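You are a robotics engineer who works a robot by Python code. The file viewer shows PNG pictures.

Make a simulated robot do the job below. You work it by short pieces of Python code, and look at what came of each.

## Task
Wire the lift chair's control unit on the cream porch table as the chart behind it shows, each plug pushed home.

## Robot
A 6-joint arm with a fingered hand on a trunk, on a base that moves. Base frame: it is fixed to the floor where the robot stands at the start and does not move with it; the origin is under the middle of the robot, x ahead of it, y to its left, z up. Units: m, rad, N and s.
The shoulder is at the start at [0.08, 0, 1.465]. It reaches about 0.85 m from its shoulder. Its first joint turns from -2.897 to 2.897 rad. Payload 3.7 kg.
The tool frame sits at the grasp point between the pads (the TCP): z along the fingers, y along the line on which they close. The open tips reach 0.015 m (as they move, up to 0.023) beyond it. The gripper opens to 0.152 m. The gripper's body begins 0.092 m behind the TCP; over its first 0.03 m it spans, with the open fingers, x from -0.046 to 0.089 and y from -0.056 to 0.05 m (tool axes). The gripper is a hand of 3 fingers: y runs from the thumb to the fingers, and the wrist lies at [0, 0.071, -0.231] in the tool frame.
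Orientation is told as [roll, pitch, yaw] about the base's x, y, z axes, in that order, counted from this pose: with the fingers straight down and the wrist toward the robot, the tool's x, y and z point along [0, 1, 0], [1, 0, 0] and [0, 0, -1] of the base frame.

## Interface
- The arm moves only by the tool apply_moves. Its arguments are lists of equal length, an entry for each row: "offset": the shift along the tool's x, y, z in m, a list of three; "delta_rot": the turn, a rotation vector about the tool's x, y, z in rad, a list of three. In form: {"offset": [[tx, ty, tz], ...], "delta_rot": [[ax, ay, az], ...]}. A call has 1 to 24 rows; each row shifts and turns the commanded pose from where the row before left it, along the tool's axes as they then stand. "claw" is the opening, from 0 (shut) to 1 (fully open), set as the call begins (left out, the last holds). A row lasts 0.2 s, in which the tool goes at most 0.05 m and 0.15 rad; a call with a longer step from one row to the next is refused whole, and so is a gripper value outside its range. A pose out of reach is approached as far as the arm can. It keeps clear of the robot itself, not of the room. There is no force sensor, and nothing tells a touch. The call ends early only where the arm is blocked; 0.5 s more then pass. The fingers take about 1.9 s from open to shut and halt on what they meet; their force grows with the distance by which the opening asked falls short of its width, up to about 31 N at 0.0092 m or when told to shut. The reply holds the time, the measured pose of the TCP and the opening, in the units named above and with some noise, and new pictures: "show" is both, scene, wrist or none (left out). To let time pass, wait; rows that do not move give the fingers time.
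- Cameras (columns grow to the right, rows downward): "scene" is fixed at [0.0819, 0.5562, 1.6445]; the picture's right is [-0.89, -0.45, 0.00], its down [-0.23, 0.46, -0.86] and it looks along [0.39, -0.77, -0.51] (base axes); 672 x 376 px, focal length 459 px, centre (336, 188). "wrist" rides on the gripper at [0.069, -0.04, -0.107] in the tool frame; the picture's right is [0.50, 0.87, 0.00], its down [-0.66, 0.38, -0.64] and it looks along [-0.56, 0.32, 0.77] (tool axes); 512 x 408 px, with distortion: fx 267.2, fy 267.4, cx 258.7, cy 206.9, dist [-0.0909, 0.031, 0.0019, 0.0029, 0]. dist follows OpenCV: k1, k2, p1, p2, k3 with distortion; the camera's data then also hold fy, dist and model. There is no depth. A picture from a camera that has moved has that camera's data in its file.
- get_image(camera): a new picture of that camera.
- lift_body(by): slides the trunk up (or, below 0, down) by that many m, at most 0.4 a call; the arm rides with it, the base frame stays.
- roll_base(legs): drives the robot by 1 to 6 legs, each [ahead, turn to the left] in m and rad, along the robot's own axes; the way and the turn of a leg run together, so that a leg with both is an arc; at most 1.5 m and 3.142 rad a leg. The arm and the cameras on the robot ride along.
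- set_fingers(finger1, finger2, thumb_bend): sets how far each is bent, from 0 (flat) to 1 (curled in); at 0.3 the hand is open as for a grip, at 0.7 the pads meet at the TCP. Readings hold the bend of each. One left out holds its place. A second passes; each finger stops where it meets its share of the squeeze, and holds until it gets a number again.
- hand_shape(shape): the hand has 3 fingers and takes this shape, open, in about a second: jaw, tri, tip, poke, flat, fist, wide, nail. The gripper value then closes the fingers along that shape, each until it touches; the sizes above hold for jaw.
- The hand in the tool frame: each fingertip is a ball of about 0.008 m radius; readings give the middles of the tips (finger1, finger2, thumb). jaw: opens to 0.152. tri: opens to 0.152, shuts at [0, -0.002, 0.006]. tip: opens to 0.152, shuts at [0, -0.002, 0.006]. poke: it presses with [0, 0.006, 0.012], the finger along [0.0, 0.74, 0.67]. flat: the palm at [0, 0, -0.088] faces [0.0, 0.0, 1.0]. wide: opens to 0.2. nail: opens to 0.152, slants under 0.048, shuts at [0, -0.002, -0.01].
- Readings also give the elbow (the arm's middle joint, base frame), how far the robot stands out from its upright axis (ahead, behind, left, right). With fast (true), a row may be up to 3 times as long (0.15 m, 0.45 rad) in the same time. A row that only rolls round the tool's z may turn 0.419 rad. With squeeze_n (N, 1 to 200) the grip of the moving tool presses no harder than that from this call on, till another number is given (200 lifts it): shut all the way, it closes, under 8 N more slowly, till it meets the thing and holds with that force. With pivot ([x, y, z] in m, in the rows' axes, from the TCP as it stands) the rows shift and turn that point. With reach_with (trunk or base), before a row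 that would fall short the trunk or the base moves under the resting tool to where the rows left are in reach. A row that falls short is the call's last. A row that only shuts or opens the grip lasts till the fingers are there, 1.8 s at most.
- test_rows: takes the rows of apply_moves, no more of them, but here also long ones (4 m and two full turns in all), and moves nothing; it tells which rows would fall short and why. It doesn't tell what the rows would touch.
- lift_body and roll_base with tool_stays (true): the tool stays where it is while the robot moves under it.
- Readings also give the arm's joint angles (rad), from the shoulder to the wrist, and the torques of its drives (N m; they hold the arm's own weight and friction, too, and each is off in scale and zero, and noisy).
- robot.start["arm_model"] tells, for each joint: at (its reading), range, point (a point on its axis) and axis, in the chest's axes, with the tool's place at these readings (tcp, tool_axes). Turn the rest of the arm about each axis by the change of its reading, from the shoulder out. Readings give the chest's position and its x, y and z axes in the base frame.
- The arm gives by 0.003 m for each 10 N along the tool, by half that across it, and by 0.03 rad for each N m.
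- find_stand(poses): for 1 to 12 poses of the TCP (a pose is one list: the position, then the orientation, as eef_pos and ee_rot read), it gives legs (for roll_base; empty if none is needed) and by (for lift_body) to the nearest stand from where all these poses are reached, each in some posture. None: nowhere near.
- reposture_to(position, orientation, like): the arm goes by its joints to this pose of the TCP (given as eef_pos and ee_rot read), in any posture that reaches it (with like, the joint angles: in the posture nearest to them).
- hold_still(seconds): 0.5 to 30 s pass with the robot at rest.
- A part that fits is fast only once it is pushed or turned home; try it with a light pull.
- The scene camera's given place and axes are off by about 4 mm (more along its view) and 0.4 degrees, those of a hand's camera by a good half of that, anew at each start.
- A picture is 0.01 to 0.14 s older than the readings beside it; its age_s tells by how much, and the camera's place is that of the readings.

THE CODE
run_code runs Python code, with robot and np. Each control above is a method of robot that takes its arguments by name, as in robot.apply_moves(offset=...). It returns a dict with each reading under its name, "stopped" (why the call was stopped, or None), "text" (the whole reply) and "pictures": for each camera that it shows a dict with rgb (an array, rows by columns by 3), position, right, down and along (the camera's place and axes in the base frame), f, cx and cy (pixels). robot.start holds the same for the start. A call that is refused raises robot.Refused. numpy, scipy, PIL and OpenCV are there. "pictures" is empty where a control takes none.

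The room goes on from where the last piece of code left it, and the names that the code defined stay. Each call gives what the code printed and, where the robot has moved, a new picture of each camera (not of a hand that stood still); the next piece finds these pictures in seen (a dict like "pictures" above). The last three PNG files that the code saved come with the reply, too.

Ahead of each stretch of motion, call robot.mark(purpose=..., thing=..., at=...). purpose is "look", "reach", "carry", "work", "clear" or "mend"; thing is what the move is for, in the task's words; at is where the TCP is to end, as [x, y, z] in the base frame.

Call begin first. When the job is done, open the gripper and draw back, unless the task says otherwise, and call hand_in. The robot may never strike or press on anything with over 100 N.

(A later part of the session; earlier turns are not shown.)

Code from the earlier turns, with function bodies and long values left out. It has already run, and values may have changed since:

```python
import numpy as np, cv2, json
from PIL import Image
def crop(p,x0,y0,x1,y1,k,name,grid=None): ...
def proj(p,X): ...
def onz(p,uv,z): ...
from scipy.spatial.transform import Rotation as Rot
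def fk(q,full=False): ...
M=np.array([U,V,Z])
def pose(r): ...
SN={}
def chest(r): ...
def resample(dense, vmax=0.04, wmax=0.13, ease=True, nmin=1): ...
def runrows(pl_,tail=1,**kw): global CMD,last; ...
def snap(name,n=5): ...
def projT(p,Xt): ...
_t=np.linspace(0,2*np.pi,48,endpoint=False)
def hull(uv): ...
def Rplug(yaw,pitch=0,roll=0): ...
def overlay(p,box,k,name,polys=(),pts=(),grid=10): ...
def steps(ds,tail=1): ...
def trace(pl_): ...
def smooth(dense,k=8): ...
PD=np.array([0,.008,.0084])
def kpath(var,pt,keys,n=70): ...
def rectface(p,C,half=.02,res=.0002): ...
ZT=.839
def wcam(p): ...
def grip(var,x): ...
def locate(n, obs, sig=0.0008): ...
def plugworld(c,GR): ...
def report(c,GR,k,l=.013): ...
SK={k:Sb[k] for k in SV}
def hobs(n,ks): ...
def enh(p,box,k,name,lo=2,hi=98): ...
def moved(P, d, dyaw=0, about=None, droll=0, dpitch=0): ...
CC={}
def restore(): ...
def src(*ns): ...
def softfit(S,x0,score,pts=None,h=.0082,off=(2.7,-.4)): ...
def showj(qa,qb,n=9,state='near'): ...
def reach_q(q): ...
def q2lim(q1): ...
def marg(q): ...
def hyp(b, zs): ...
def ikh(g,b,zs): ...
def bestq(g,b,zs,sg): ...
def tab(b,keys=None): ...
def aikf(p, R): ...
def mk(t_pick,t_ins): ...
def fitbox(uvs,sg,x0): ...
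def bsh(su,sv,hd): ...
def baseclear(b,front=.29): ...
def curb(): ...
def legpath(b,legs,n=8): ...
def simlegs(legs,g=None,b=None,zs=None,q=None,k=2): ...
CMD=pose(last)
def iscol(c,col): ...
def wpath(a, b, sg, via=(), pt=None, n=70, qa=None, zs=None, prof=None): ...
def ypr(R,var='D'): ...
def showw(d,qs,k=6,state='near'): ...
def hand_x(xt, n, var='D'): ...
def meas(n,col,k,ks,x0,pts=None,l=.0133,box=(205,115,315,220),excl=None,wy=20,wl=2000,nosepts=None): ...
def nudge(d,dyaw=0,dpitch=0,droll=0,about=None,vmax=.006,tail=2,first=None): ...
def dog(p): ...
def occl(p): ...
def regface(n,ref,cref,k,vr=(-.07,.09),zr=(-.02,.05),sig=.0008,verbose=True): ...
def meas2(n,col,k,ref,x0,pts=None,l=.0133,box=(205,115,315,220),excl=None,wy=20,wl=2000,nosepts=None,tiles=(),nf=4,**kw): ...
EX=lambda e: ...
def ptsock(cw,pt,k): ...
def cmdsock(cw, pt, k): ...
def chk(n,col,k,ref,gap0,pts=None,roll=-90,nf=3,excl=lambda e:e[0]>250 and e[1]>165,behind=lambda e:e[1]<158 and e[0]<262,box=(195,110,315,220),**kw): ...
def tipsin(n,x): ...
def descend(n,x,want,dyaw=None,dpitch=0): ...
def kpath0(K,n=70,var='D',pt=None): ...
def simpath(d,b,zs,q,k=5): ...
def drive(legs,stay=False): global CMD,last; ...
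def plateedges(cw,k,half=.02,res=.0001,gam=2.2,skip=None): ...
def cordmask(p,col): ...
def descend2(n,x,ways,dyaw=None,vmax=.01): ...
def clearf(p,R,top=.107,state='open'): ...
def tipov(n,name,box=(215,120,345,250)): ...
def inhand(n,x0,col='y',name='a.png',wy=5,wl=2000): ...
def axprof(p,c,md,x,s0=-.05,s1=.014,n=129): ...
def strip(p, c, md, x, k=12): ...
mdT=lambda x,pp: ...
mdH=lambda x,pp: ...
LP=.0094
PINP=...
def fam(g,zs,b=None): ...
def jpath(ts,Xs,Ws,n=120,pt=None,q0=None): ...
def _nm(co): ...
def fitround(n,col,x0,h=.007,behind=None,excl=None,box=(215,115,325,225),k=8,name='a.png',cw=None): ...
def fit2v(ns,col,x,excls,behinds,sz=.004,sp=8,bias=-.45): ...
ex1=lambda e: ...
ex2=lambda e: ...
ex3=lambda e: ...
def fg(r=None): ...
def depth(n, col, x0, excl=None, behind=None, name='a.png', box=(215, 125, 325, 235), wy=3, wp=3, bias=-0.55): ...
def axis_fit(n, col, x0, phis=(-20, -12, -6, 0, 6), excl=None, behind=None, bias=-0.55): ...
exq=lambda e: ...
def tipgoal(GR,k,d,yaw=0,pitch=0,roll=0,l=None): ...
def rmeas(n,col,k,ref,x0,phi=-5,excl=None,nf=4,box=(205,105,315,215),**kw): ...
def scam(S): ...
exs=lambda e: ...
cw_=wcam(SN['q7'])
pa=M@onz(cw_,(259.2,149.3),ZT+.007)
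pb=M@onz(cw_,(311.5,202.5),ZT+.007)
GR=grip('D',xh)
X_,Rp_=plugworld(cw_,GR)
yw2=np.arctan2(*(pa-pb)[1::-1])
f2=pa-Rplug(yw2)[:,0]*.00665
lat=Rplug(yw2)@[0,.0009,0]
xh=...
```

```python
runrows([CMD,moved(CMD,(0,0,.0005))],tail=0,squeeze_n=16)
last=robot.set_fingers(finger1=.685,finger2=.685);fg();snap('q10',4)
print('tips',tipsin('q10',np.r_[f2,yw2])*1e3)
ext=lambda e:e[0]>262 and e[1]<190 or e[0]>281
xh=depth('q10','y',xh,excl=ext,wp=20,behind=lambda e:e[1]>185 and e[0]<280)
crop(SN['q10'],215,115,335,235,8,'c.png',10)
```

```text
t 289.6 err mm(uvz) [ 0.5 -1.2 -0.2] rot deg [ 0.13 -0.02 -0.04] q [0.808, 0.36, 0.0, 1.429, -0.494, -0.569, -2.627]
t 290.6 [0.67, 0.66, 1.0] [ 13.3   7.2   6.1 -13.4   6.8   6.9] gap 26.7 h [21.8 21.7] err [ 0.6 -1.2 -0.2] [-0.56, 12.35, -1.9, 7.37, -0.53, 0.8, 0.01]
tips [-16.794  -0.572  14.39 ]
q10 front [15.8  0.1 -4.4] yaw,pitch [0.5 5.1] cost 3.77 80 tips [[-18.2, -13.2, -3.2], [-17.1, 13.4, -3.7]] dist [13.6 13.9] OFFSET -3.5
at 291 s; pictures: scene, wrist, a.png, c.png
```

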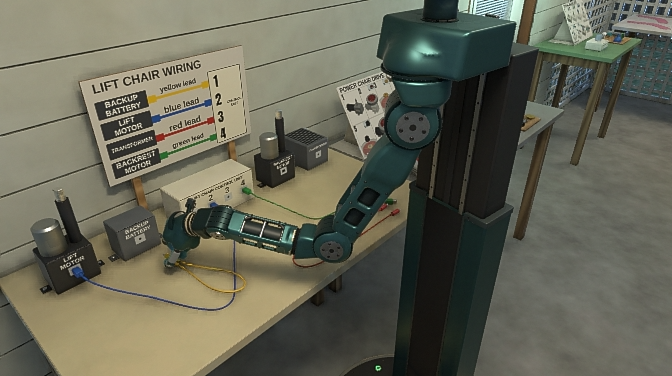

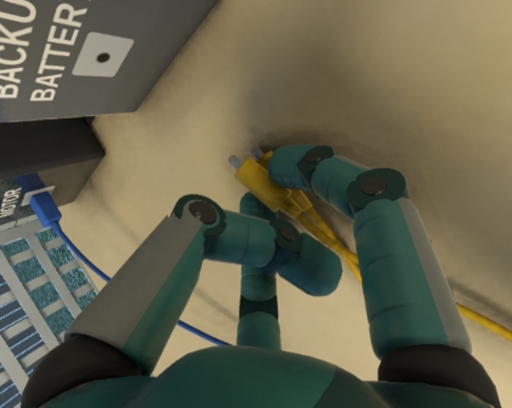

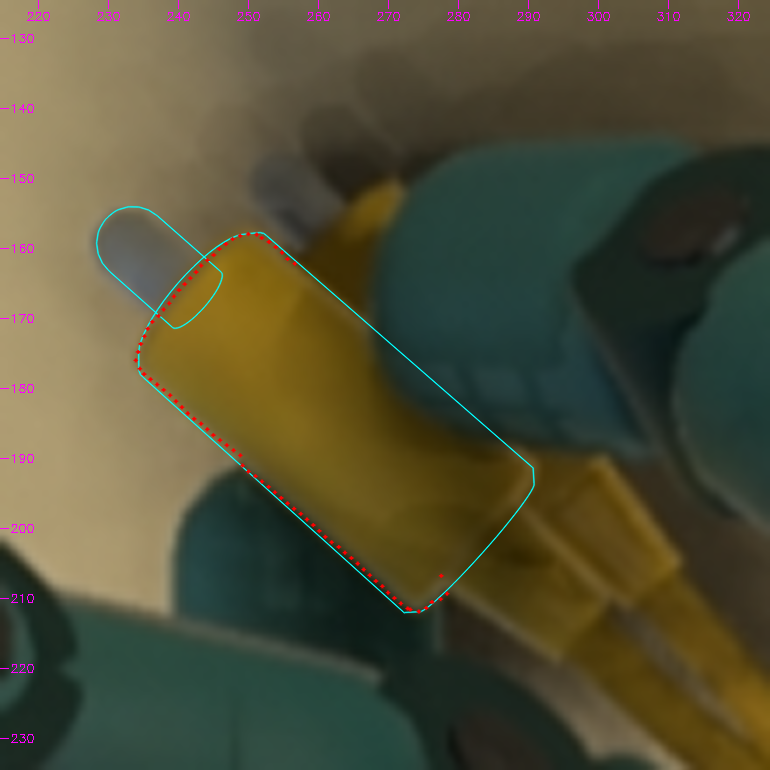

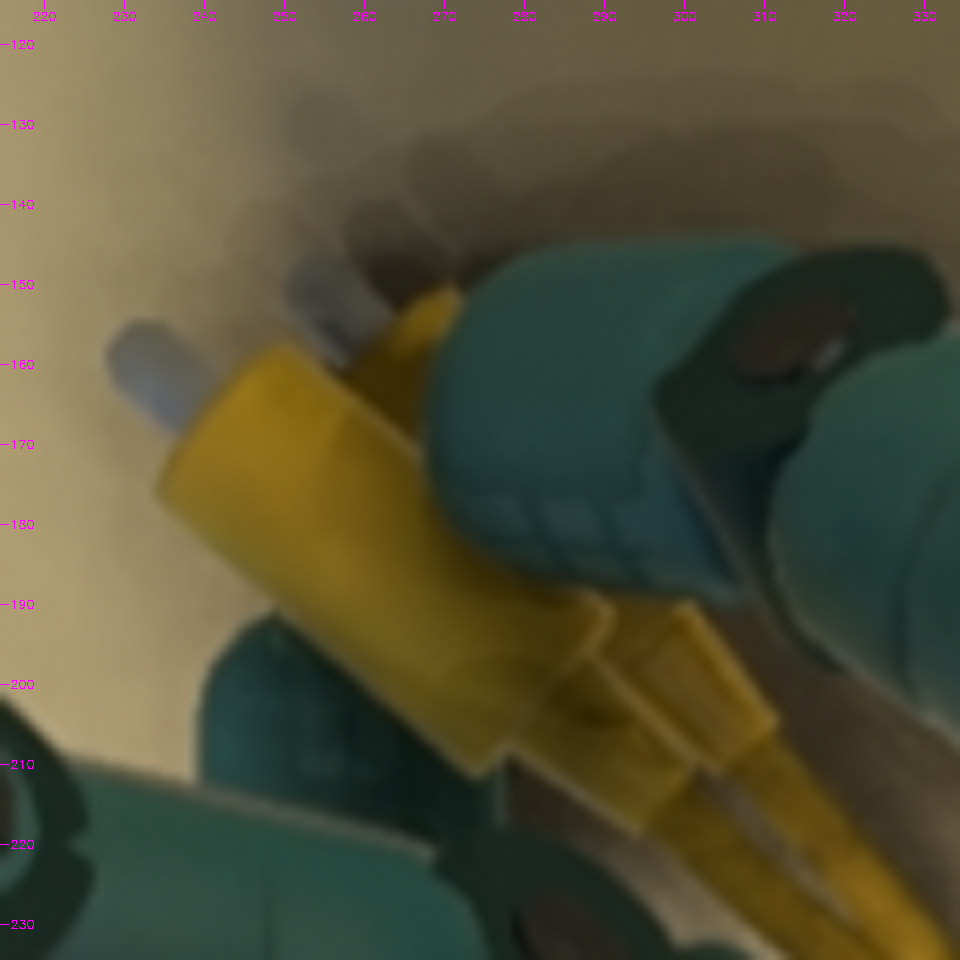

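```python
GR=grip('D',np.r_[xh[:3],0,np.radians(4.5),0]);gs=tipgoal(GR,'1',(-7,0,0),yaw=0,pitch=2);ke=np.r_[M@(gs[0]+gs[1]@PD),ypr(gs[1])];print(ke)
for du in(.007,.012,.0164): print(du,clearf(*moved(gs,(du,0,0)),top=.107,state='loaded'))
robot.mark(purpose='carry',thing='yellow lead plug to socket 1',at=gs[0].tolist())
d=kpath('D',PD,[(.906,.135,.878,17,-4,0),(.925,.06,.888,7,-3,0),(.95,.014,.887,1,ke[4],0),ke]);d=smooth(d,3);d[-1]=gs
pl=resample(d,.028,.1);m_,qq=trace(pl);print(m_,qq[-1],len(pl));assert m_>.15
runrows(pl,tail=1);fg();snap('r0',5)
exu=lambda e:(e[0]>267 and 165<e[1]<190) or (e[0]>277 and e[1]>194)
xh=depth('r0','y',xh,excl=exu,wp=3,behind=lambda e:e[1]>188 and e[0]<280)
out_,c_q,md_q,E_q=axis_fit('r0','y',xh,phis=(-24,-20,-17,-14,-10),excl=exu,behind=lambda e:e[1]>188 and e[0]<280)
Image.fromarray(strip(SN['r0'],c_q,md_q,out_[-17],14)).save('b.png');enh(SN['r0'],(195,115,315,235),8,'c.png')
```

```text
[ 0.971  0.008  0.883  0.    -2.5    0.   ]
0.007 {'fing': 17, 'thumb': 10, 'b': 53, 'c': 64, 'w': 85}
0.012 {'fing': 12, 'thumb': 5, 'b': 49, 'c': 61, 'w': 81}
0.0164 {'fing': 7, 'thumb': 1, 'b': 46, 'c': 58, 'w': 77}
0.36464708871299223 [ 1.03   0.388  0.     1.455 -0.661 -0.656 -2.484] 9
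t 292.8 err mm(uvz) [-1.3 -1.4  1.3] rot deg [ 0.14 -0.08  0.03] q [1.031, 0.379, 0.0, 1.468, -0.656, -0.656, -2.489]
t 292.8 [0.67, 0.66, 1.0] [ 13.3   7.2   6.1 -13.4   6.8   6.9] gap 26.7 h [47.2 46.9] err [-1.3 -1.4  1.3] [-0.89, 13.11, -1.89, 7.11, -0.76, 0.73, 0.04]
r0 front [15.5 -1.1 -2. ] yaw,pitch [-3.4 12.7] cost 2.3 93 tips [[-17.8, -13.2, -3.4], [-18.7, 13.5, -3.6]] dist [13.7 13.9] OFFSET -3.5
-24 cost 9.8 front [15.9  1.2 -5.9] tip [25.3  2.  -6. ] yaw,pitch [ 4.7 -1. ] skew -6.5 tips [[-18.9, -13.0, -3.7], [-15.9, 13.5, -4.0]] pin shows 5.7
-20 cost 7.19 front [15.9  0.7 -5. ] tip [25.3  1.1 -4.5] yaw,pitch [2.6 2.6] skew -4.3 tips [[-18.6, -13.1, -3.5], [-16.6, 13.5, -3.9]] pin shows 6.4
-17 cost 5.4 front [15.8  0.2 -4.2] tip [25.2  0.4 -3.4] yaw,pitch [1.1 5.2] skew -2.7 tips [[-18.4, -13.2, -3.4], [-17.1, 13.5, -3.9]] pin shows 6.9
-14 cost 3.72 front [15.7 -0.2 -3.4] tip [25.  -0.3 -2.1] yaw,pitch [-0.5  7.9] skew -1.1 tips [[-18.1, -13.2, -3.3], [-17.6, 13.5, -3.8]] pin shows 7.4
-10 cost 2.33 front [15.5 -0.8 -2.4] tip [24.7 -1.3 -0.5] yaw,pitch [-2.6 11.4] skew 1.0 tips [[-17.9, -13.2, -3.4], [-18.4, 13.5, -3.7]] pin shows 8.0
sin tilt 0.191
at 293 s; pictures: scene, wrist, a.png, b.png, c.png
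```

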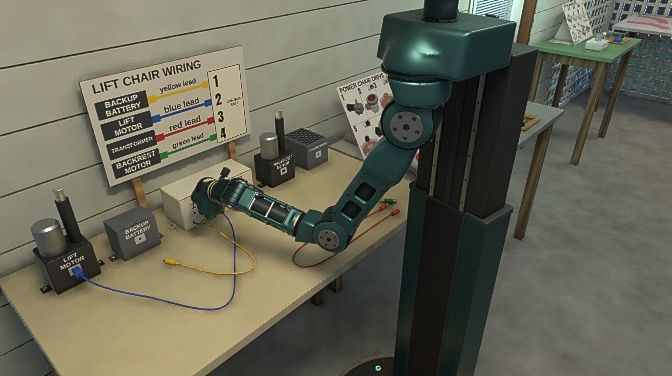

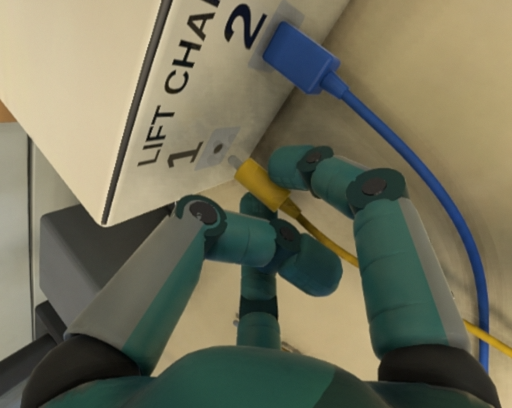

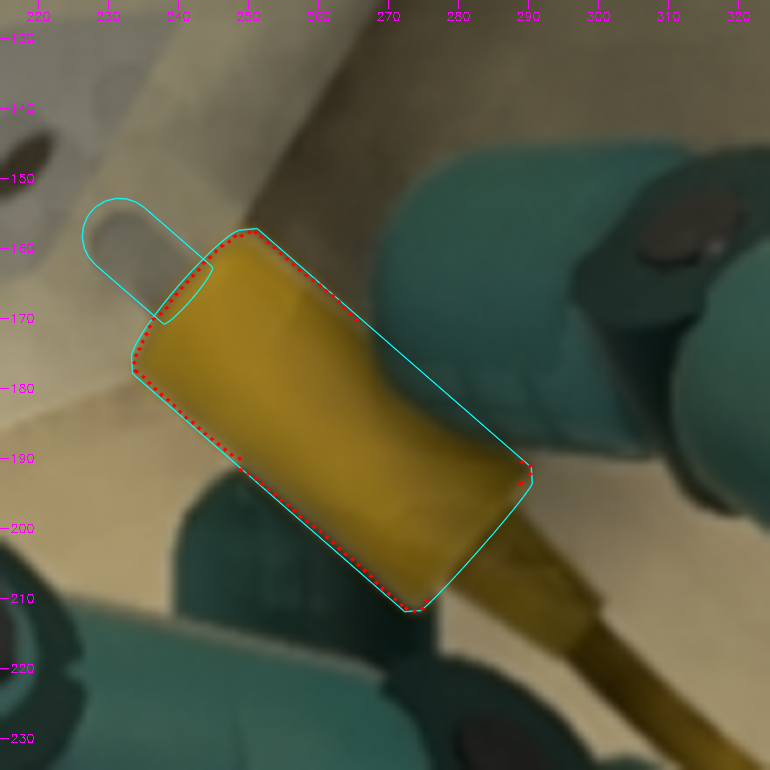

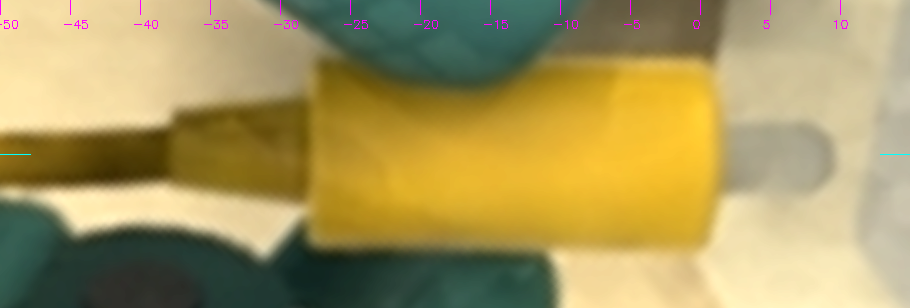

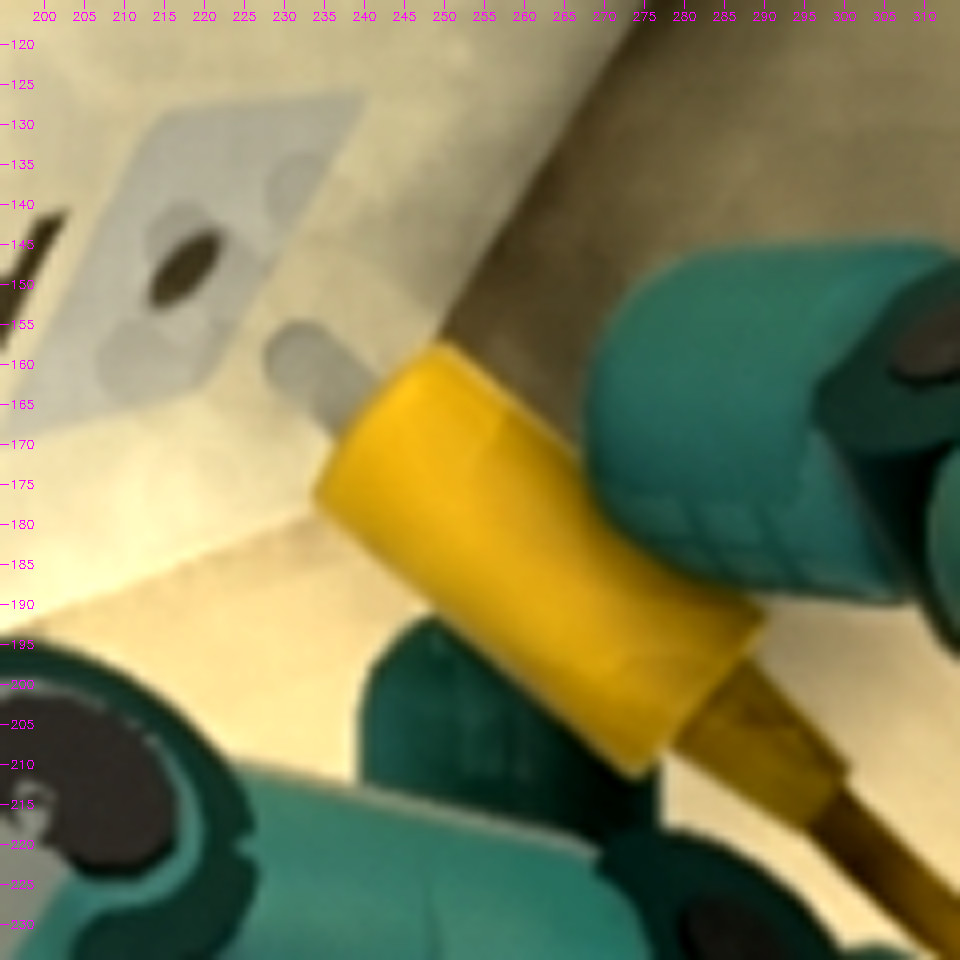

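```python
tmd=lambda x,pp:(pp@Rplug(x[3]).T+x[:3])@M
rows_=[]
for n_,x0_ in(('o1',(.955,.173,62)),('n4',(.792,-.213,72)),('q4',(.996,.004,-8.5))):
    xx=fitround(n_,'y',x0_,excl=lambda e:e[0]>277 and e[1]>160,behind=lambda e:e[1]>190 and e[0]<280,name='x.png');c__=wcam(SN[n_])
    v_=M@c__['position']-xx[:3];print('phi',np.degrees(np.arcsin(Rplug(xx[3])[:,0]@v_/np.linalg.norm(v_))))
    rows_.append(strip(SN[n_],c__,tmd,xx,14))
for ph in(-17,-12):
    o__,_,_,_=axis_fit('r0','y',xh,phis=(ph,),excl=exu,behind=lambda e:e[1]>188 and e[0]<280);rows_.append(strip(SN['r0'],c_q,md_q,o__[ph],14))
Image.fromarray(np.vstack(rows_)).save('x.png')
```

```text
front [0.954 0.17  0.846] yaw 61.3 60 0.08 bias 0.39 tips [-21.6   0.9   3.8]
phi -19.9257070004551
sin tilt 0.248
front [ 0.794 -0.216  0.846] yaw 68.7 61 0.1 bias -0.06 tips [-19.5   2.6   4.2]
phi -19.045365366931602
sin tilt 0.232
front [0.996 0.004 0.846] yaw -8.5 59 0.08 bias 0.09 tips [-20.7  -0.4   5.6]
phi -18.114000702772792
sin tilt 0.218
-17 cost 5.4 front [15.8  0.2 -4.2] tip [25.2  0.4 -3.4] yaw,pitch [1.1 5.2] skew -2.7 tips [[-18.4, -13.2, -3.4], [-17.1, 13.5, -3.9]] pin shows 6.9
sin tilt 0.191
-12 cost 2.81 front [15.6 -0.5 -2.9] tip [24.9 -0.8 -1.3] yaw,pitch [-1.5  9.7] skew -0.1 tips [[-18.0, -13.2, -3.4], [-18.0, 13.5, -3.8]] pin shows 7.7
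sin tilt 0.102
at 293 s; pictures: x.png
```

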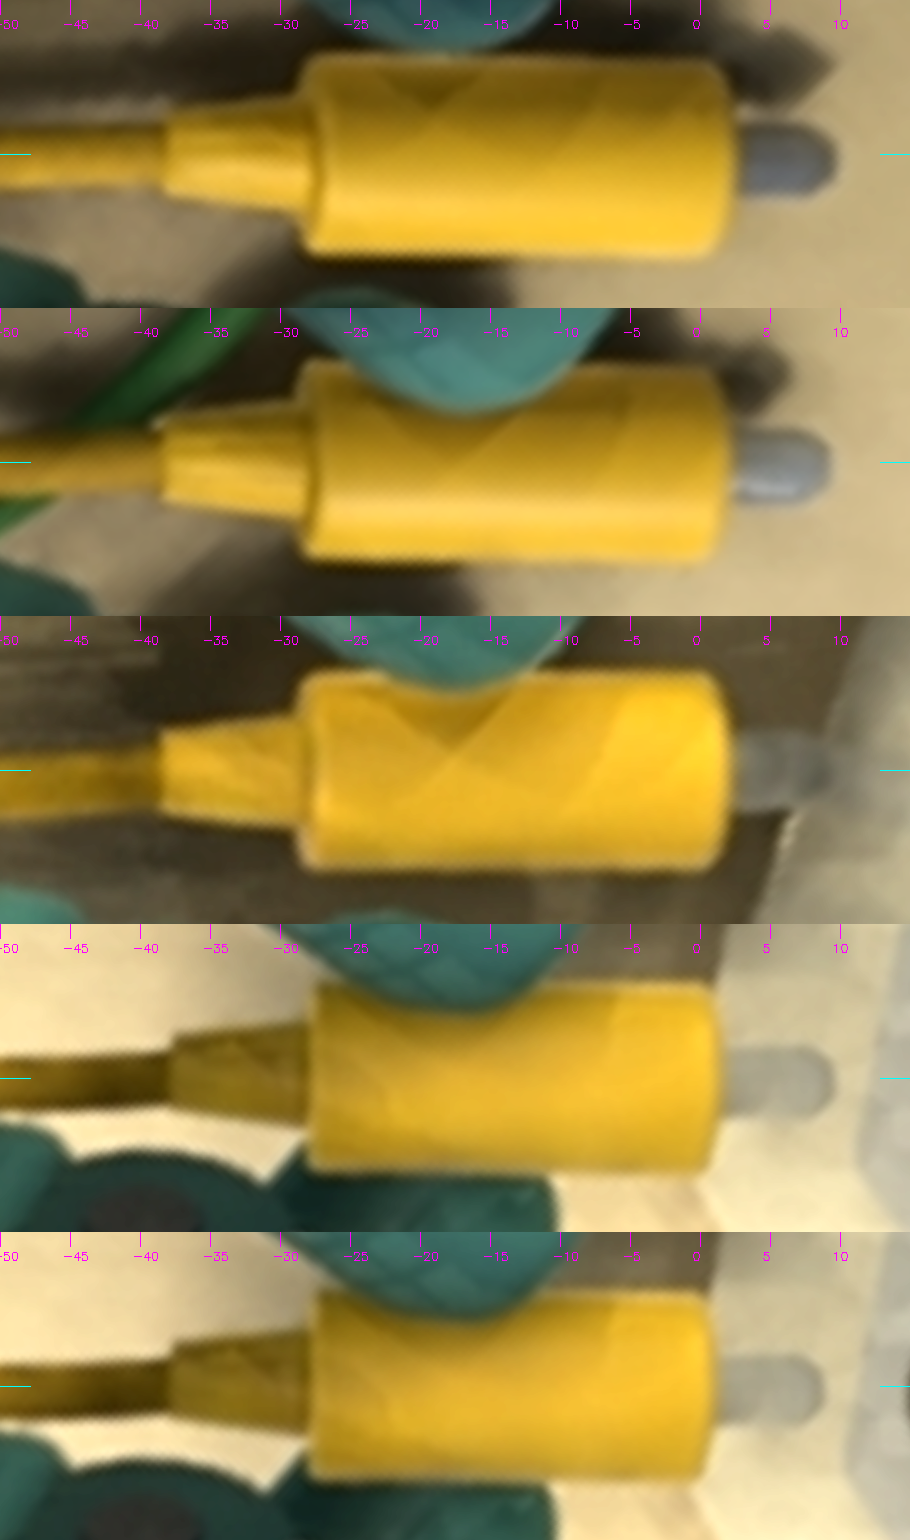

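```python
o__,_,_,_=axis_fit('r0','y',xh,phis=(-12.5,),excl=exu,behind=lambda e:e[1]>188 and e[0]<280);xh=o__[-12.5];GR=grip('D',xh)
cwa=CC['r0']=locate('r0',hobs('r0',('1',)));cwb=regface('r0','k3',CC['k3'],'1',vr=(-.075,.04),zr=(-.015,.05))
for cw_ in(wcam(SN['r0']),cwa,cwb): report(cw_,GR,'1',LP)
snap('r0b',12)
def plate(n,k,cw,half=.018,res=.00005,lo=8,hi=75):
    c=dict(cw);c['rgb']=SN[n]['rgb'];im,Y,Zz=rectface(c,SK[k],half,res);g=im.astype(float).mean(2);N=g.shape[0]//2;w=int(.011/res)
    a,b=np.percentile(g[N-w:N+w,N-w:N+w],[lo,98]);g=np.clip((g-a)/(b-a)*200+25,0,255).astype(np.uint8);g=np.dstack([g]*3).copy()
    for m in range(-15,16,5):
        for j in range(-15,16,5): cv2.circle(g,(int(N-m*1e-3/res),int(N-j*1e-3/res)),2,(255,0,255),-1)
    cv2.circle(g,(N,N),int(.00325/res),(0,255,255),1);cv2.putText(g,n,(5,20),0,.7,(255,0,255),2);return g
Image.fromarray(np.hstack([plate('r0b','1',cwa),plate('q0','1',CC['q0'])])).save('c.png')
```

```text
-12.5 cost 3.01 front [15.6 -0.5 -3. ] tip [24.9 -0.7 -1.5] yaw,pitch [-1.3  9.2] skew -0.3 tips [[-18.0, -13.2, -3.4], [-17.9, 13.5, -3.8]] pin shows 7.7
cam corr [-0.113 -0.449 -0.337] [-0.013  0.011 -0.004] res 0.016107418183111122
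reg corr [-0.839 -0.893  0.386] [-0.013 -0.027  0.005] 3778 rms 2.99
front-sock [-18.225  -2.189   1.98 ] tip-sock [-8.894 -2.394  3.099] yaw,pitch,roll [-1.26   6.835  0.012]
front-sock [-18.346  -2.671   1.62 ] tip-sock [-9.015 -2.877  2.738] yaw,pitch,roll [-1.263  6.829 -0.003]
front-sock [-19.011  -3.089   2.383] tip-sock [-9.681 -3.293  3.506] yaw,pitch,roll [-1.255  6.865  0.007]
at 293 s; pictures: c.png
```

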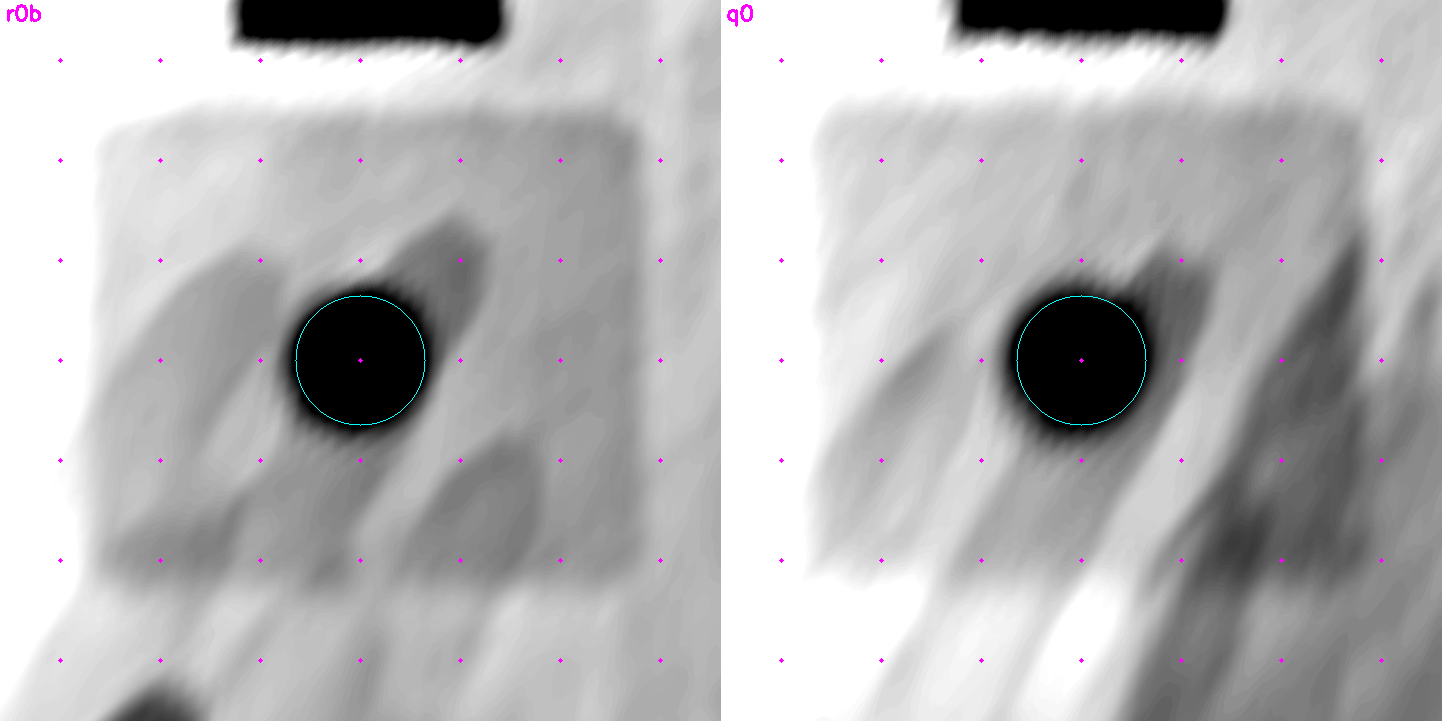

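```python
t_=report(cwa,GR,'1',LP)*1e3;tipT=GR[0]+GR[1][:,0]*LP
robot.mark(purpose='work',thing='yellow lead plug into socket 1',at=(CMD[0]+M.T@[.018,.003,-.002]).tolist())
nudge(np.array([-1.2,-.4,.6])-t_,dyaw=1,dpitch=-2.5,about=tipT,first=np.array([-5,-.4,.6])-t_,tail=2)
def rmeas(n,col,k,ref,x0,phi=-12.5,excl=None,nf=5,box=(200,115,310,225),**kw):
    if nf: snap(n,nf)
    o_,c_,md_,E_=axis_fit(n,col,x0,phis=(phi,),excl=excl or exu,behind=lambda e:e[1]>188 and e[0]<280);x=o_[phi]
    cw=CC[n]=regface(n,ref,CC[ref],k,**kw);GR=grip('D',x);t=report(cw,GR,k,LP)*1e3;report(wcam(SN[n]),GR,k,LP)
    overlay(SN[n],box,8,'a.png',[hull(proj(c_,md_(x))),hull(proj(c_,md_(x,PINP))),projT(cw,SK[k]+np.c_[0*_t,.00325*np.cos(_t),.00325*np.sin(_t)])],list(E_))
    enh(SN[n],box,8,'c.png');Image.fromarray(strip(SN[n],c_,md_,x,14)).save('b.png');fg();return x,GR,t,cw
CUR=dict(vr=(-.075,.04),zr=(-.015,.05))
xh,GR,t_,cw_=rmeas('r1','y','1','r0',xh,**CUR)
```

```text
front-sock [-18.346  -2.671   1.62 ] tip-sock [-9.015 -2.877  2.738] yaw,pitch,roll [-1.263  6.829 -0.003]
t 294.0 err mm(uvz) [-1.1 -1.5  0.4] rot deg [-0.05 -0.18 -0.07] q [1.044, 0.422, 0.0, 1.421, -0.586, -0.674, -2.552]
-12.5 cost 4.1 front [15.6 -0.4 -3. ] tip [24.8 -0.6 -1.4] yaw,pitch [-1.1  9.3] skew -0.5 tips [[-18.0, -13.2, -3.4], [-17.8, 13.5, -3.8]] pin shows 7.7
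reg corr [-0.243  0.246 -0.797] [ 0.007 -0.024 -0.012] 3684 rms 0.97
front-sock [-10.714   0.835  -0.739] tip-sock [-1.343  0.796 -0.004] yaw,pitch,roll [-0.242  4.484 -0.137]
front-sock [-10.528   0.572   0.028] tip-sock [-1.157  0.534  0.76 ] yaw,pitch,roll [-0.228  4.463 -0.15 ]
sin tilt 0.111
t 294.0 [0.67, 0.66, 1.0] [ 13.3   7.2   6.1 -13.4   6.8   6.9] gap 26.7 h [45.4 44.9] err [-1.1 -1.5  0.4] [-0.61, 12.63, -1.93, 7.61, -0.63, 0.78, 0.01]
at 294 s; pictures: scene, wrist, a.png, c.png, b.png
```

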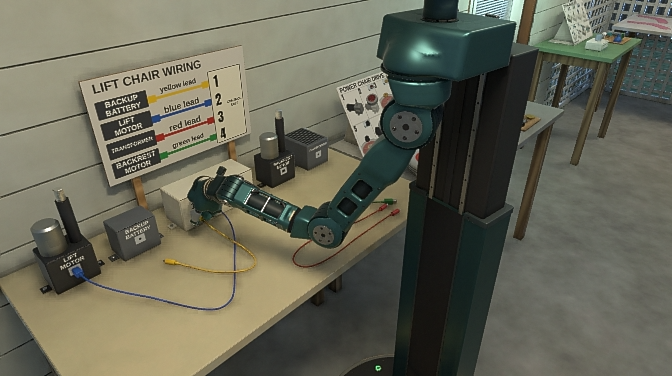

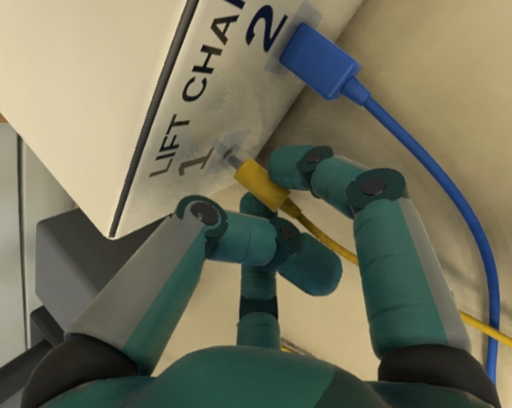

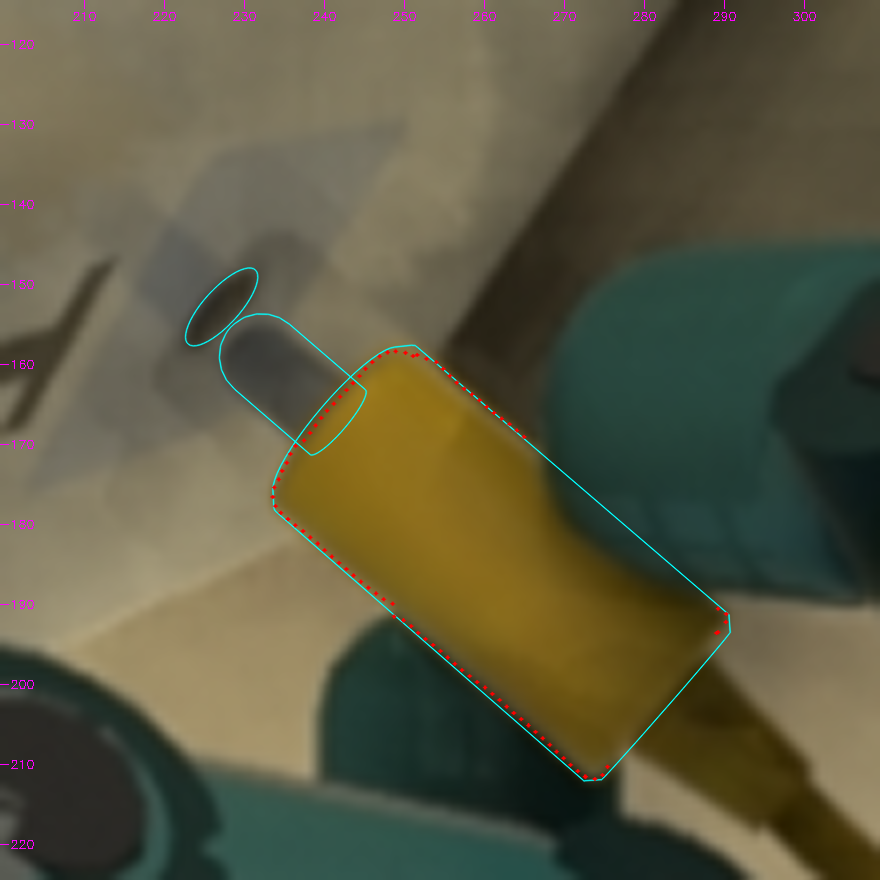

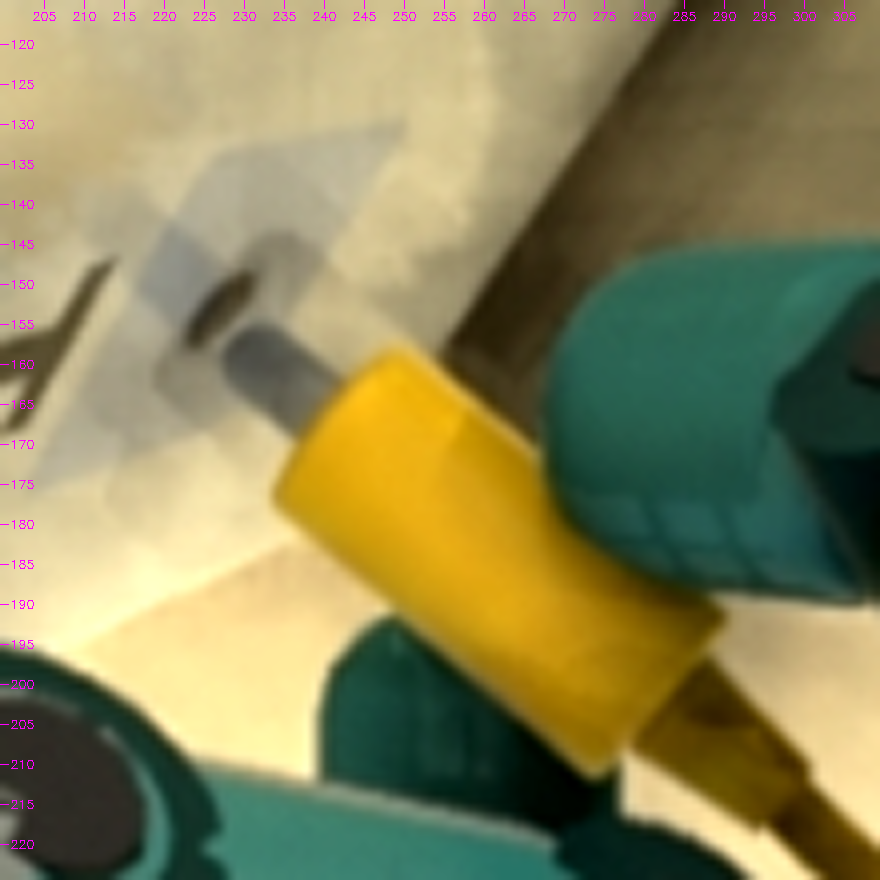

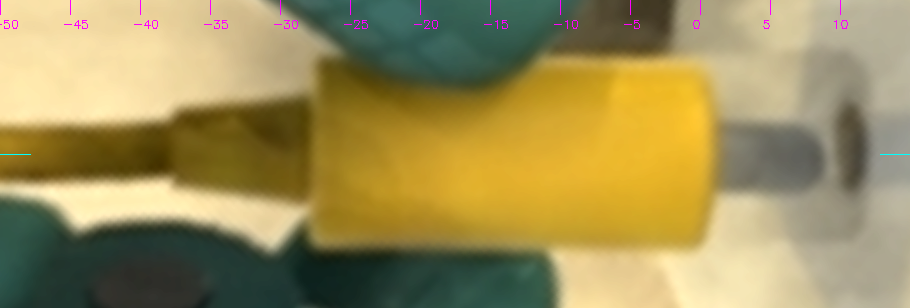

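```python
steps([[.0008,-.0009,.0002],[.0017,0,0],[.0017,0,0]],tail=1)
xh,GR,t_,cw_=rmeas('r2','y','1','r0',xh,**CUR)
```

```text
t 295.1 err mm(uvz) [-1.4 -0.8  0.2] rot deg [-0.1  -0.   -0.16] q [1.049, 0.436, 0.0, 1.398, -0.585, -0.663, -2.552]
-12.5 cost 4.7 front [14.7 -0.4 -3.2] tip [24.  -0.7 -1.8] yaw,pitch [-1.3  8.8] skew -0.3 tips [[-17.1, -13.2, -3.4], [-16.9, 13.5, -3.8]] pin shows 7.7
reg corr [-0.506  0.64  -0.199] [ 0.001 -0.069 -0.025] 3257 rms 1.31
front-sock [-7.442  0.182 -0.892] tip-sock [ 1.936  0.113 -0.251] yaw,pitch,roll [-0.424  3.91  -0.131]
front-sock [-7.1   -0.479 -0.761] tip-sock [ 2.279 -0.544 -0.131] yaw,pitch,roll [-0.398  3.844 -0.151]
sin tilt 0.111
t 295.1 [0.67, 0.66, 1.0] [ 13.3   7.2   6.1 -13.4   6.8   6.9] gap 26.7 h [45.4 44.9] err [-1.4 -0.8  0.2] [0.07, 15.22, -1.87, 7.73, -0.7, 1.36, 0.0]
at 295 s; pictures: scene, wrist, a.png, c.png, b.png
```

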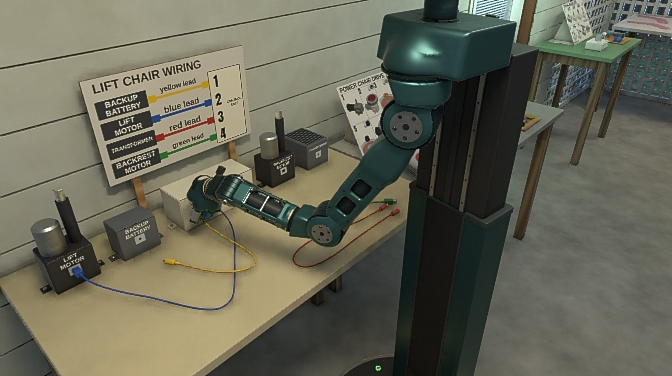

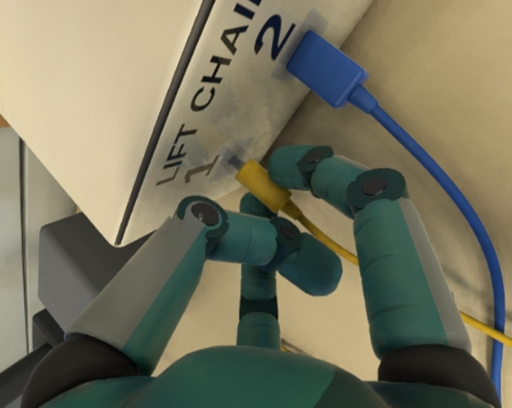

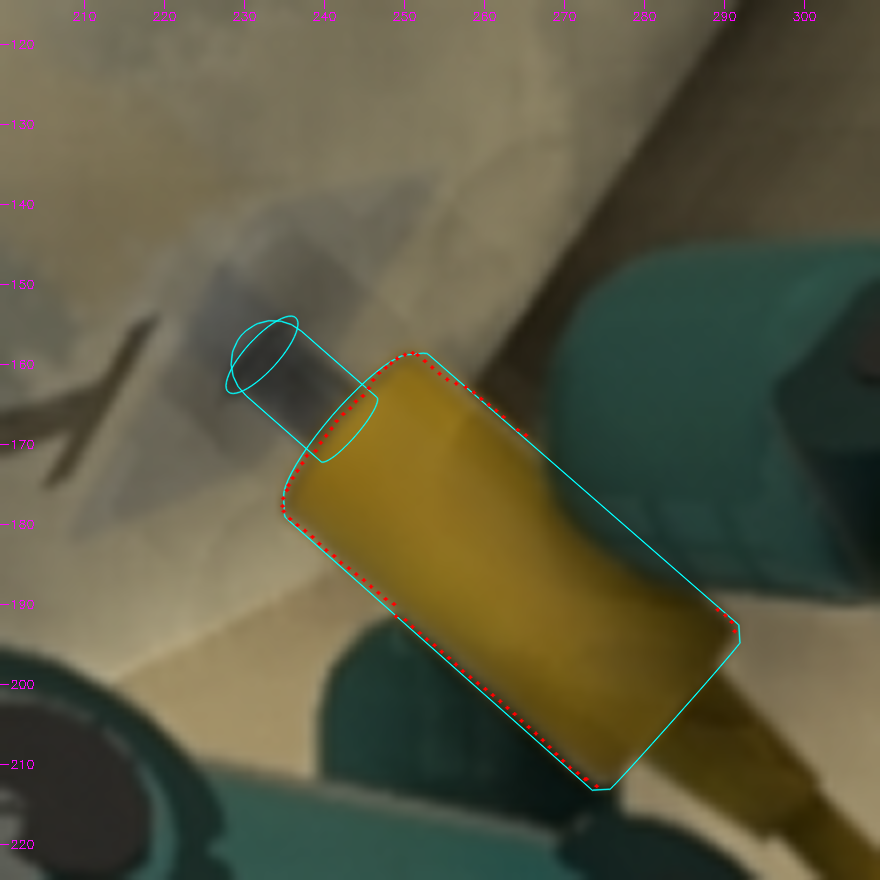

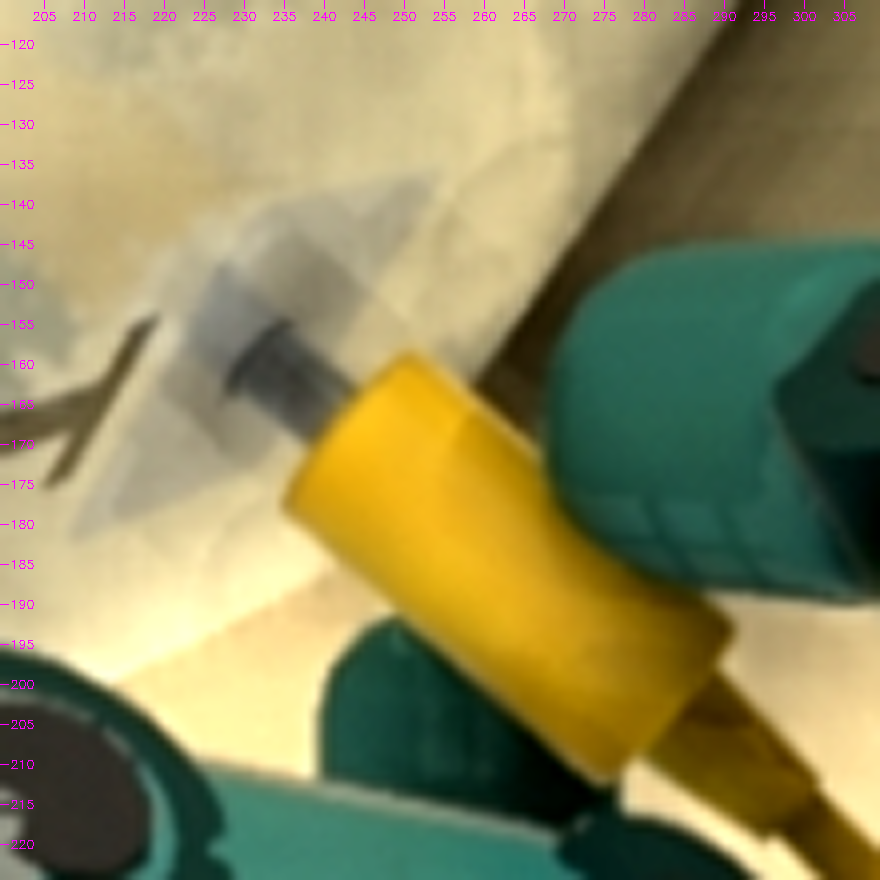

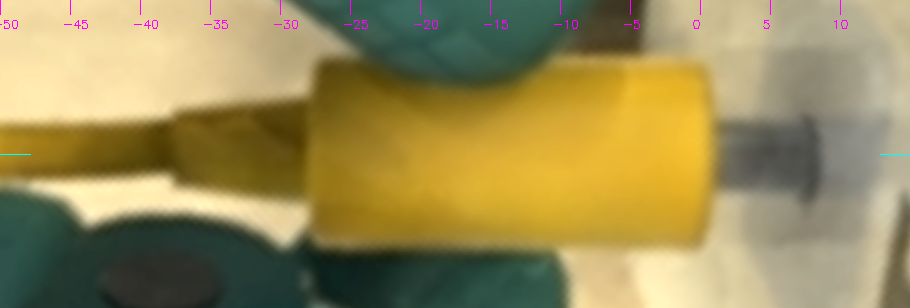

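```python
for n_ in('g1','g3','g6','g9','g10','g11','g12','k4','k5','k6','k7','k8','k9','k10','m5','m6','m7','m8','m9','m10','m11','r1','r2'):
    r__=SN[n_]['r'];pp,R=pose(r__);print(n_,r__['t'],np.round(M@(pp+R@PD),4),r__['joint torques'],r__['bend'])
print([n_ for n_ in SN if n_[0] in 'hij'])
for n_,p_ in SN.items():
    r__=p_.get('r')
    if r__ and n_[0] in 'ij':
        pp,R=pose(r__);print(n_,r__['t'],np.round(M@(pp+R@PD),4),r__['joint torques'],r__['bend'],r__['fingertips'][2])
for n_,p_ in SN.items():
    r__=p_.get('r')
    if r__ and r__.get('bend') and .72<r__['bend'][2]<.97: print(n_,r__['bend'],r__['fingertips'][2])
```

```text
g1 60.4 [ 0.965 -0.172  0.889] [-0.72, 5.4, -1.87, 6.55, -0.84, 0.62, -0.23] [0.65, 0.65, 1.0]
g3 62.9 [ 0.98  -0.174  0.89 ] [-0.83, 6.8, -1.92, 6.59, -0.98, 0.44, -0.21] [0.66, 0.66, 1.0]
g6 66.0 [ 0.982 -0.181  0.89 ] [-0.81, 8.15, -1.85, 6.44, -1.1, 0.46, -0.17] [0.66, 0.66, 1.0]
g9 69.7 [ 0.987 -0.171  0.891] [-1.01, 7.08, -1.91, 6.44, -0.98, 0.57, -0.16] [0.66, 0.66, 1.0]
g10 71.0 [ 0.986 -0.174  0.892] [-0.61, 6.35, -1.89, 6.49, -0.81, 0.71, -0.18] [0.66, 0.66, 1.0]
g11 72.6 [ 0.99  -0.17   0.892] [-0.87, 7.83, -1.89, 6.65, -1.15, 0.59, -0.22] [0.66, 0.66, 1.0]
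g12 73.7 [ 0.989 -0.165  0.891] [-0.66, 7.53, -1.89, 6.66, -0.97, 0.55, -0.2] [0.66, 0.66, 1.0]
k4 170.7 [ 0.97 -0.05  0.89] [-0.55, 10.67, -1.87, 6.9, -0.83, 0.65, -0.2] [0.66, 0.66, 1.0]
k5 171.5 [ 0.973 -0.05   0.89 ] [-0.53, 11.39, -1.94, 6.82, -0.83, 0.69, -0.18] [0.66, 0.66, 1.0]
k6 172.7 [ 0.981 -0.049  0.89 ] [-0.91, 13.51, -1.92, 6.92, -0.79, -0.38, 0.06] [0.66, 0.66, 1.0]
k7 176.1 [ 0.964 -0.053  0.893] [-0.36, 6.06, -1.88, 3.27, 0.35, -0.17, 0.5] [0.64, 0.62, 1.0]
k8 177.9 [ 0.961 -0.055  0.889] [-0.25, 10.8, -1.88, 5.83, -0.66, 0.28, 0.06] [0.72, 0.67, 1.0]
k9 179.2 [ 0.967 -0.053  0.892] [-0.97, 16.9, -1.94, 6.96, -0.92, -1.41, 0.13] [0.72, 0.67, 1.0]
k10 180.4 [ 0.966 -0.053  0.893] [-0.03, 7.92, -1.84, 6.04, -0.6, 1.08, -0.09] [0.72, 0.66, 1.0]
m5 200.6 [0.969 0.353 0.889] [-0.51, 13.11, -1.9, 6.75, -1.14, 0.31, -0.21] [0.65, 0.66, 0.99]
m6 201.4 [0.972 0.354 0.891] [-0.6, 12.83, -1.92, 6.36, -1.19, 0.3, -0.16] [0.65, 0.66, 0.99]
m7 202.6 [0.978 0.353 0.89 ] [0.72, 14.8, -1.93, 6.89, -1.4, 0.01, -0.19] [0.66, 0.66, 1.0]
m8 205.3 [0.961 0.346 0.892] [-0.56, 11.67, -1.88, 5.99, -0.59, 0.04, 0.03] [0.64, 0.66, 1.0]
m9 206.5 [0.959 0.346 0.892] [-0.22, 13.27, -1.93, 6.43, -1.14, 0.0, -0.08] [0.72, 0.68, 1.0]
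m10 208.1 [0.969 0.347 0.893] [2.37, 17.48, -1.86, 7.16, -1.44, -1.55, -0.07] [0.72, 0.68, 1.0]
m11 209.2 [0.967 0.348 0.893] [-1.35, 10.61, -1.91, 6.45, -0.99, 0.87, -0.17] [0.72, 0.68, 1.0]
r1 294.0 [0.977 0.009 0.882] [-0.61, 12.63, -1.93, 7.61, -0.63, 0.78, 0.01] [0.67, 0.66, 1.0]
r2 295.1 [0.981 0.009 0.882] [0.07, 15.22, -1.87, 7.73, -0.7, 1.36, 0.0] [0.67, 0.66, 1.0]
['h0', 'h1', 'h2', 'h3', 'h4', 'h5', 'h6', 'h7', 'h8', 'h9', 'h10', 'h11', 'h12', 'h13', 'h14', 'h15', 'h16', 'h17', 'h18', 'h19', 'h20', 'h21', 'h22', 'h23', 'h24', 'h25']
e3 [0.61, 1.0, 0.9] [0.0004, 0.0151, -0.0114]
e4 [0.61, 1.0, 0.88] [0.0004, 0.0151, -0.0114]
h4 [0.66, 0.65, 0.91] [0.0001, 0.017, -0.0152]
h5 [0.66, 0.65, 0.89] [-0.0003, 0.0178, -0.0226]
h6 [0.66, 0.65, 0.87] [-0.0001, 0.0164, -0.0203]
h7 [0.66, 0.65, 0.85] [-0.0001, 0.0164, -0.0203]
h8 [0.66, 0.65, 0.86] [-0.0001, 0.0164, -0.0203]
h9 [0.67, 0.65, 0.86] [-0.0001, 0.0164, -0.0203]
h10 [0.67, 0.65, 0.86] [-0.0001, 0.0164, -0.0203]
h11 [0.67, 0.65, 0.86] [-0.0001, 0.0164, -0.0203]
h12 [0.67, 0.65, 0.85] [-0.0001, 0.0164, -0.0203]
h13 [0.66, 0.65, 0.85] [-0.0001, 0.0164, -0.0203]
h14 [0.67, 0.66, 0.85] [-0.0001, 0.0164, -0.0203]
h15 [0.62, 0.65, 0.87] [0.0, 0.0177, -0.0191]
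h16 [0.68, 0.69, 0.89] [0.0005, 0.0167, -0.0186]
h17 [0.66, 0.66, 0.87] [0.0002, 0.0168, -0.0199]
h18 [0.67, 0.66, 0.86] [-0.0002, 0.0174, -0.0176]
h19 [0.67, 0.66, 0.89] [-0.0002, 0.0174, -0.0176]
h20 [0.67, 0.66, 0.89] [-0.0002, 0.0174, -0.0176]
h21 [0.63, 0.62, 0.85] [0.0005, 0.0157, -0.0162]
h22 [0.72, 0.67, 0.88] [-0.0001, 0.0166, -0.0189]
h23 [0.72, 0.67, 0.89] [0.0002, 0.0169, -0.0204]
h24 [0.72, 0.67, 0.87] [0.0002, 0.0169, -0.0204]
h25 [0.72, 0.67, 0.88] [0.0002, 0.0169, -0.0204]
at 295 s; pictures: none, as the robot has not moved
```

```python
def force(ra,rb,pt):
    q=np.array(rb['joint angles']);c,A=chest(rb);p,R,pts,axs=fk(q,True);X=p+R@pt
    J=np.array([M@A@np.cross(axs[i],X-pts[i]) for i in range(7)])[[0,1,3,4,5,6]]
    dt=(np.array(rb['joint torques'])-np.array(ra['joint torques']))[[0,1,3,4,5,6]];w=1/np.array([.4,.5,.3,.15,.12,.06])
    F,*_=np.linalg.lstsq(J*w[:,None],dt*w,rcond=None);C=np.linalg.inv((J*w[:,None]).T@(J*w[:,None]))
    print('robot pushes with (u,v,z)',np.round(F,1),'+-',np.round(np.sqrt(np.diag(C)),1),'resid',np.round(dt-J@F,2));return F
tipT=GR[0]+GR[1][:,0]*LP
for a_,b_ in(('r1','r2'),('r0','r2'),('r0','r1'),('q7','q8'),('k5','k6'),('m6','m7'),('k4','k9'),('m9','m10'),('m9','m11')):
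    print(a_,b_,end=' ');force(SN[a_]['r'],SN[b_]['r'],tipT)
snap('r2b',16);snap_=SN['r2b'];enh(snap_,(212,140,262,185),18,'c.png',1,80)
```

```text
r1 r2 robot pushes with (u,v,z) [ 6.   0.4 -1. ] +- [1.5 0.4 0.9] resid [-0.06  0.82 -0.14  0.12 -0.08 -0.04]
r0 r2 robot pushes with (u,v,z) [ 4.8  0.2 -0.1] +- [1.5 0.4 0.9] resid [ 0.31  0.25  0.09  0.28 -0.01 -0.05]
r0 r1 robot pushes with (u,v,z) [-1.2 -0.2  0.9] +- [1.5 0.4 0.9] resid [ 0.38 -0.57  0.22  0.16  0.07 -0.02]
q7 q8 robot pushes with (u,v,z) [ 1.8  0.8 -6.3] +- [1.5 0.7 1. ] resid [-0.16  0.47 -0.07  0.03 -0.06 -0.02]
k5 k6 robot pushes with (u,v,z) [ 7.8  0.1 -2.4] +- [1.1 0.6 0.4] resid [-0.15  0.16  0.04  0.05  0.04  0.03]
m6 m7 robot pushes with (u,v,z) [ 5.4 -0.7  0.5] +- [1.  0.5 0.4] resid [-0.07  0.31 -0.04  0.02  0.03  0.02]
k4 k9 robot pushes with (u,v,z) [17.6 -0.5 -3.7] +- [1.1 0.6 0.4] resid [-0.3   0.86 -0.57  0.06  0.09 -0.  ]
m9 m10 robot pushes with (u,v,z) [14.7  0.2 -0.4] +- [1.  0.5 0.4] resid [ 0.01  0.15 -0.24  0.01 -0.   -0.03]
m9 m11 robot pushes with (u,v,z) [-7.9 -0.4  0.6] +- [1.  0.5 0.4] resid [ 0.09 -0.6   0.38  0.08 -0.06 -0.04]
at 295 s; pictures: c.png
```

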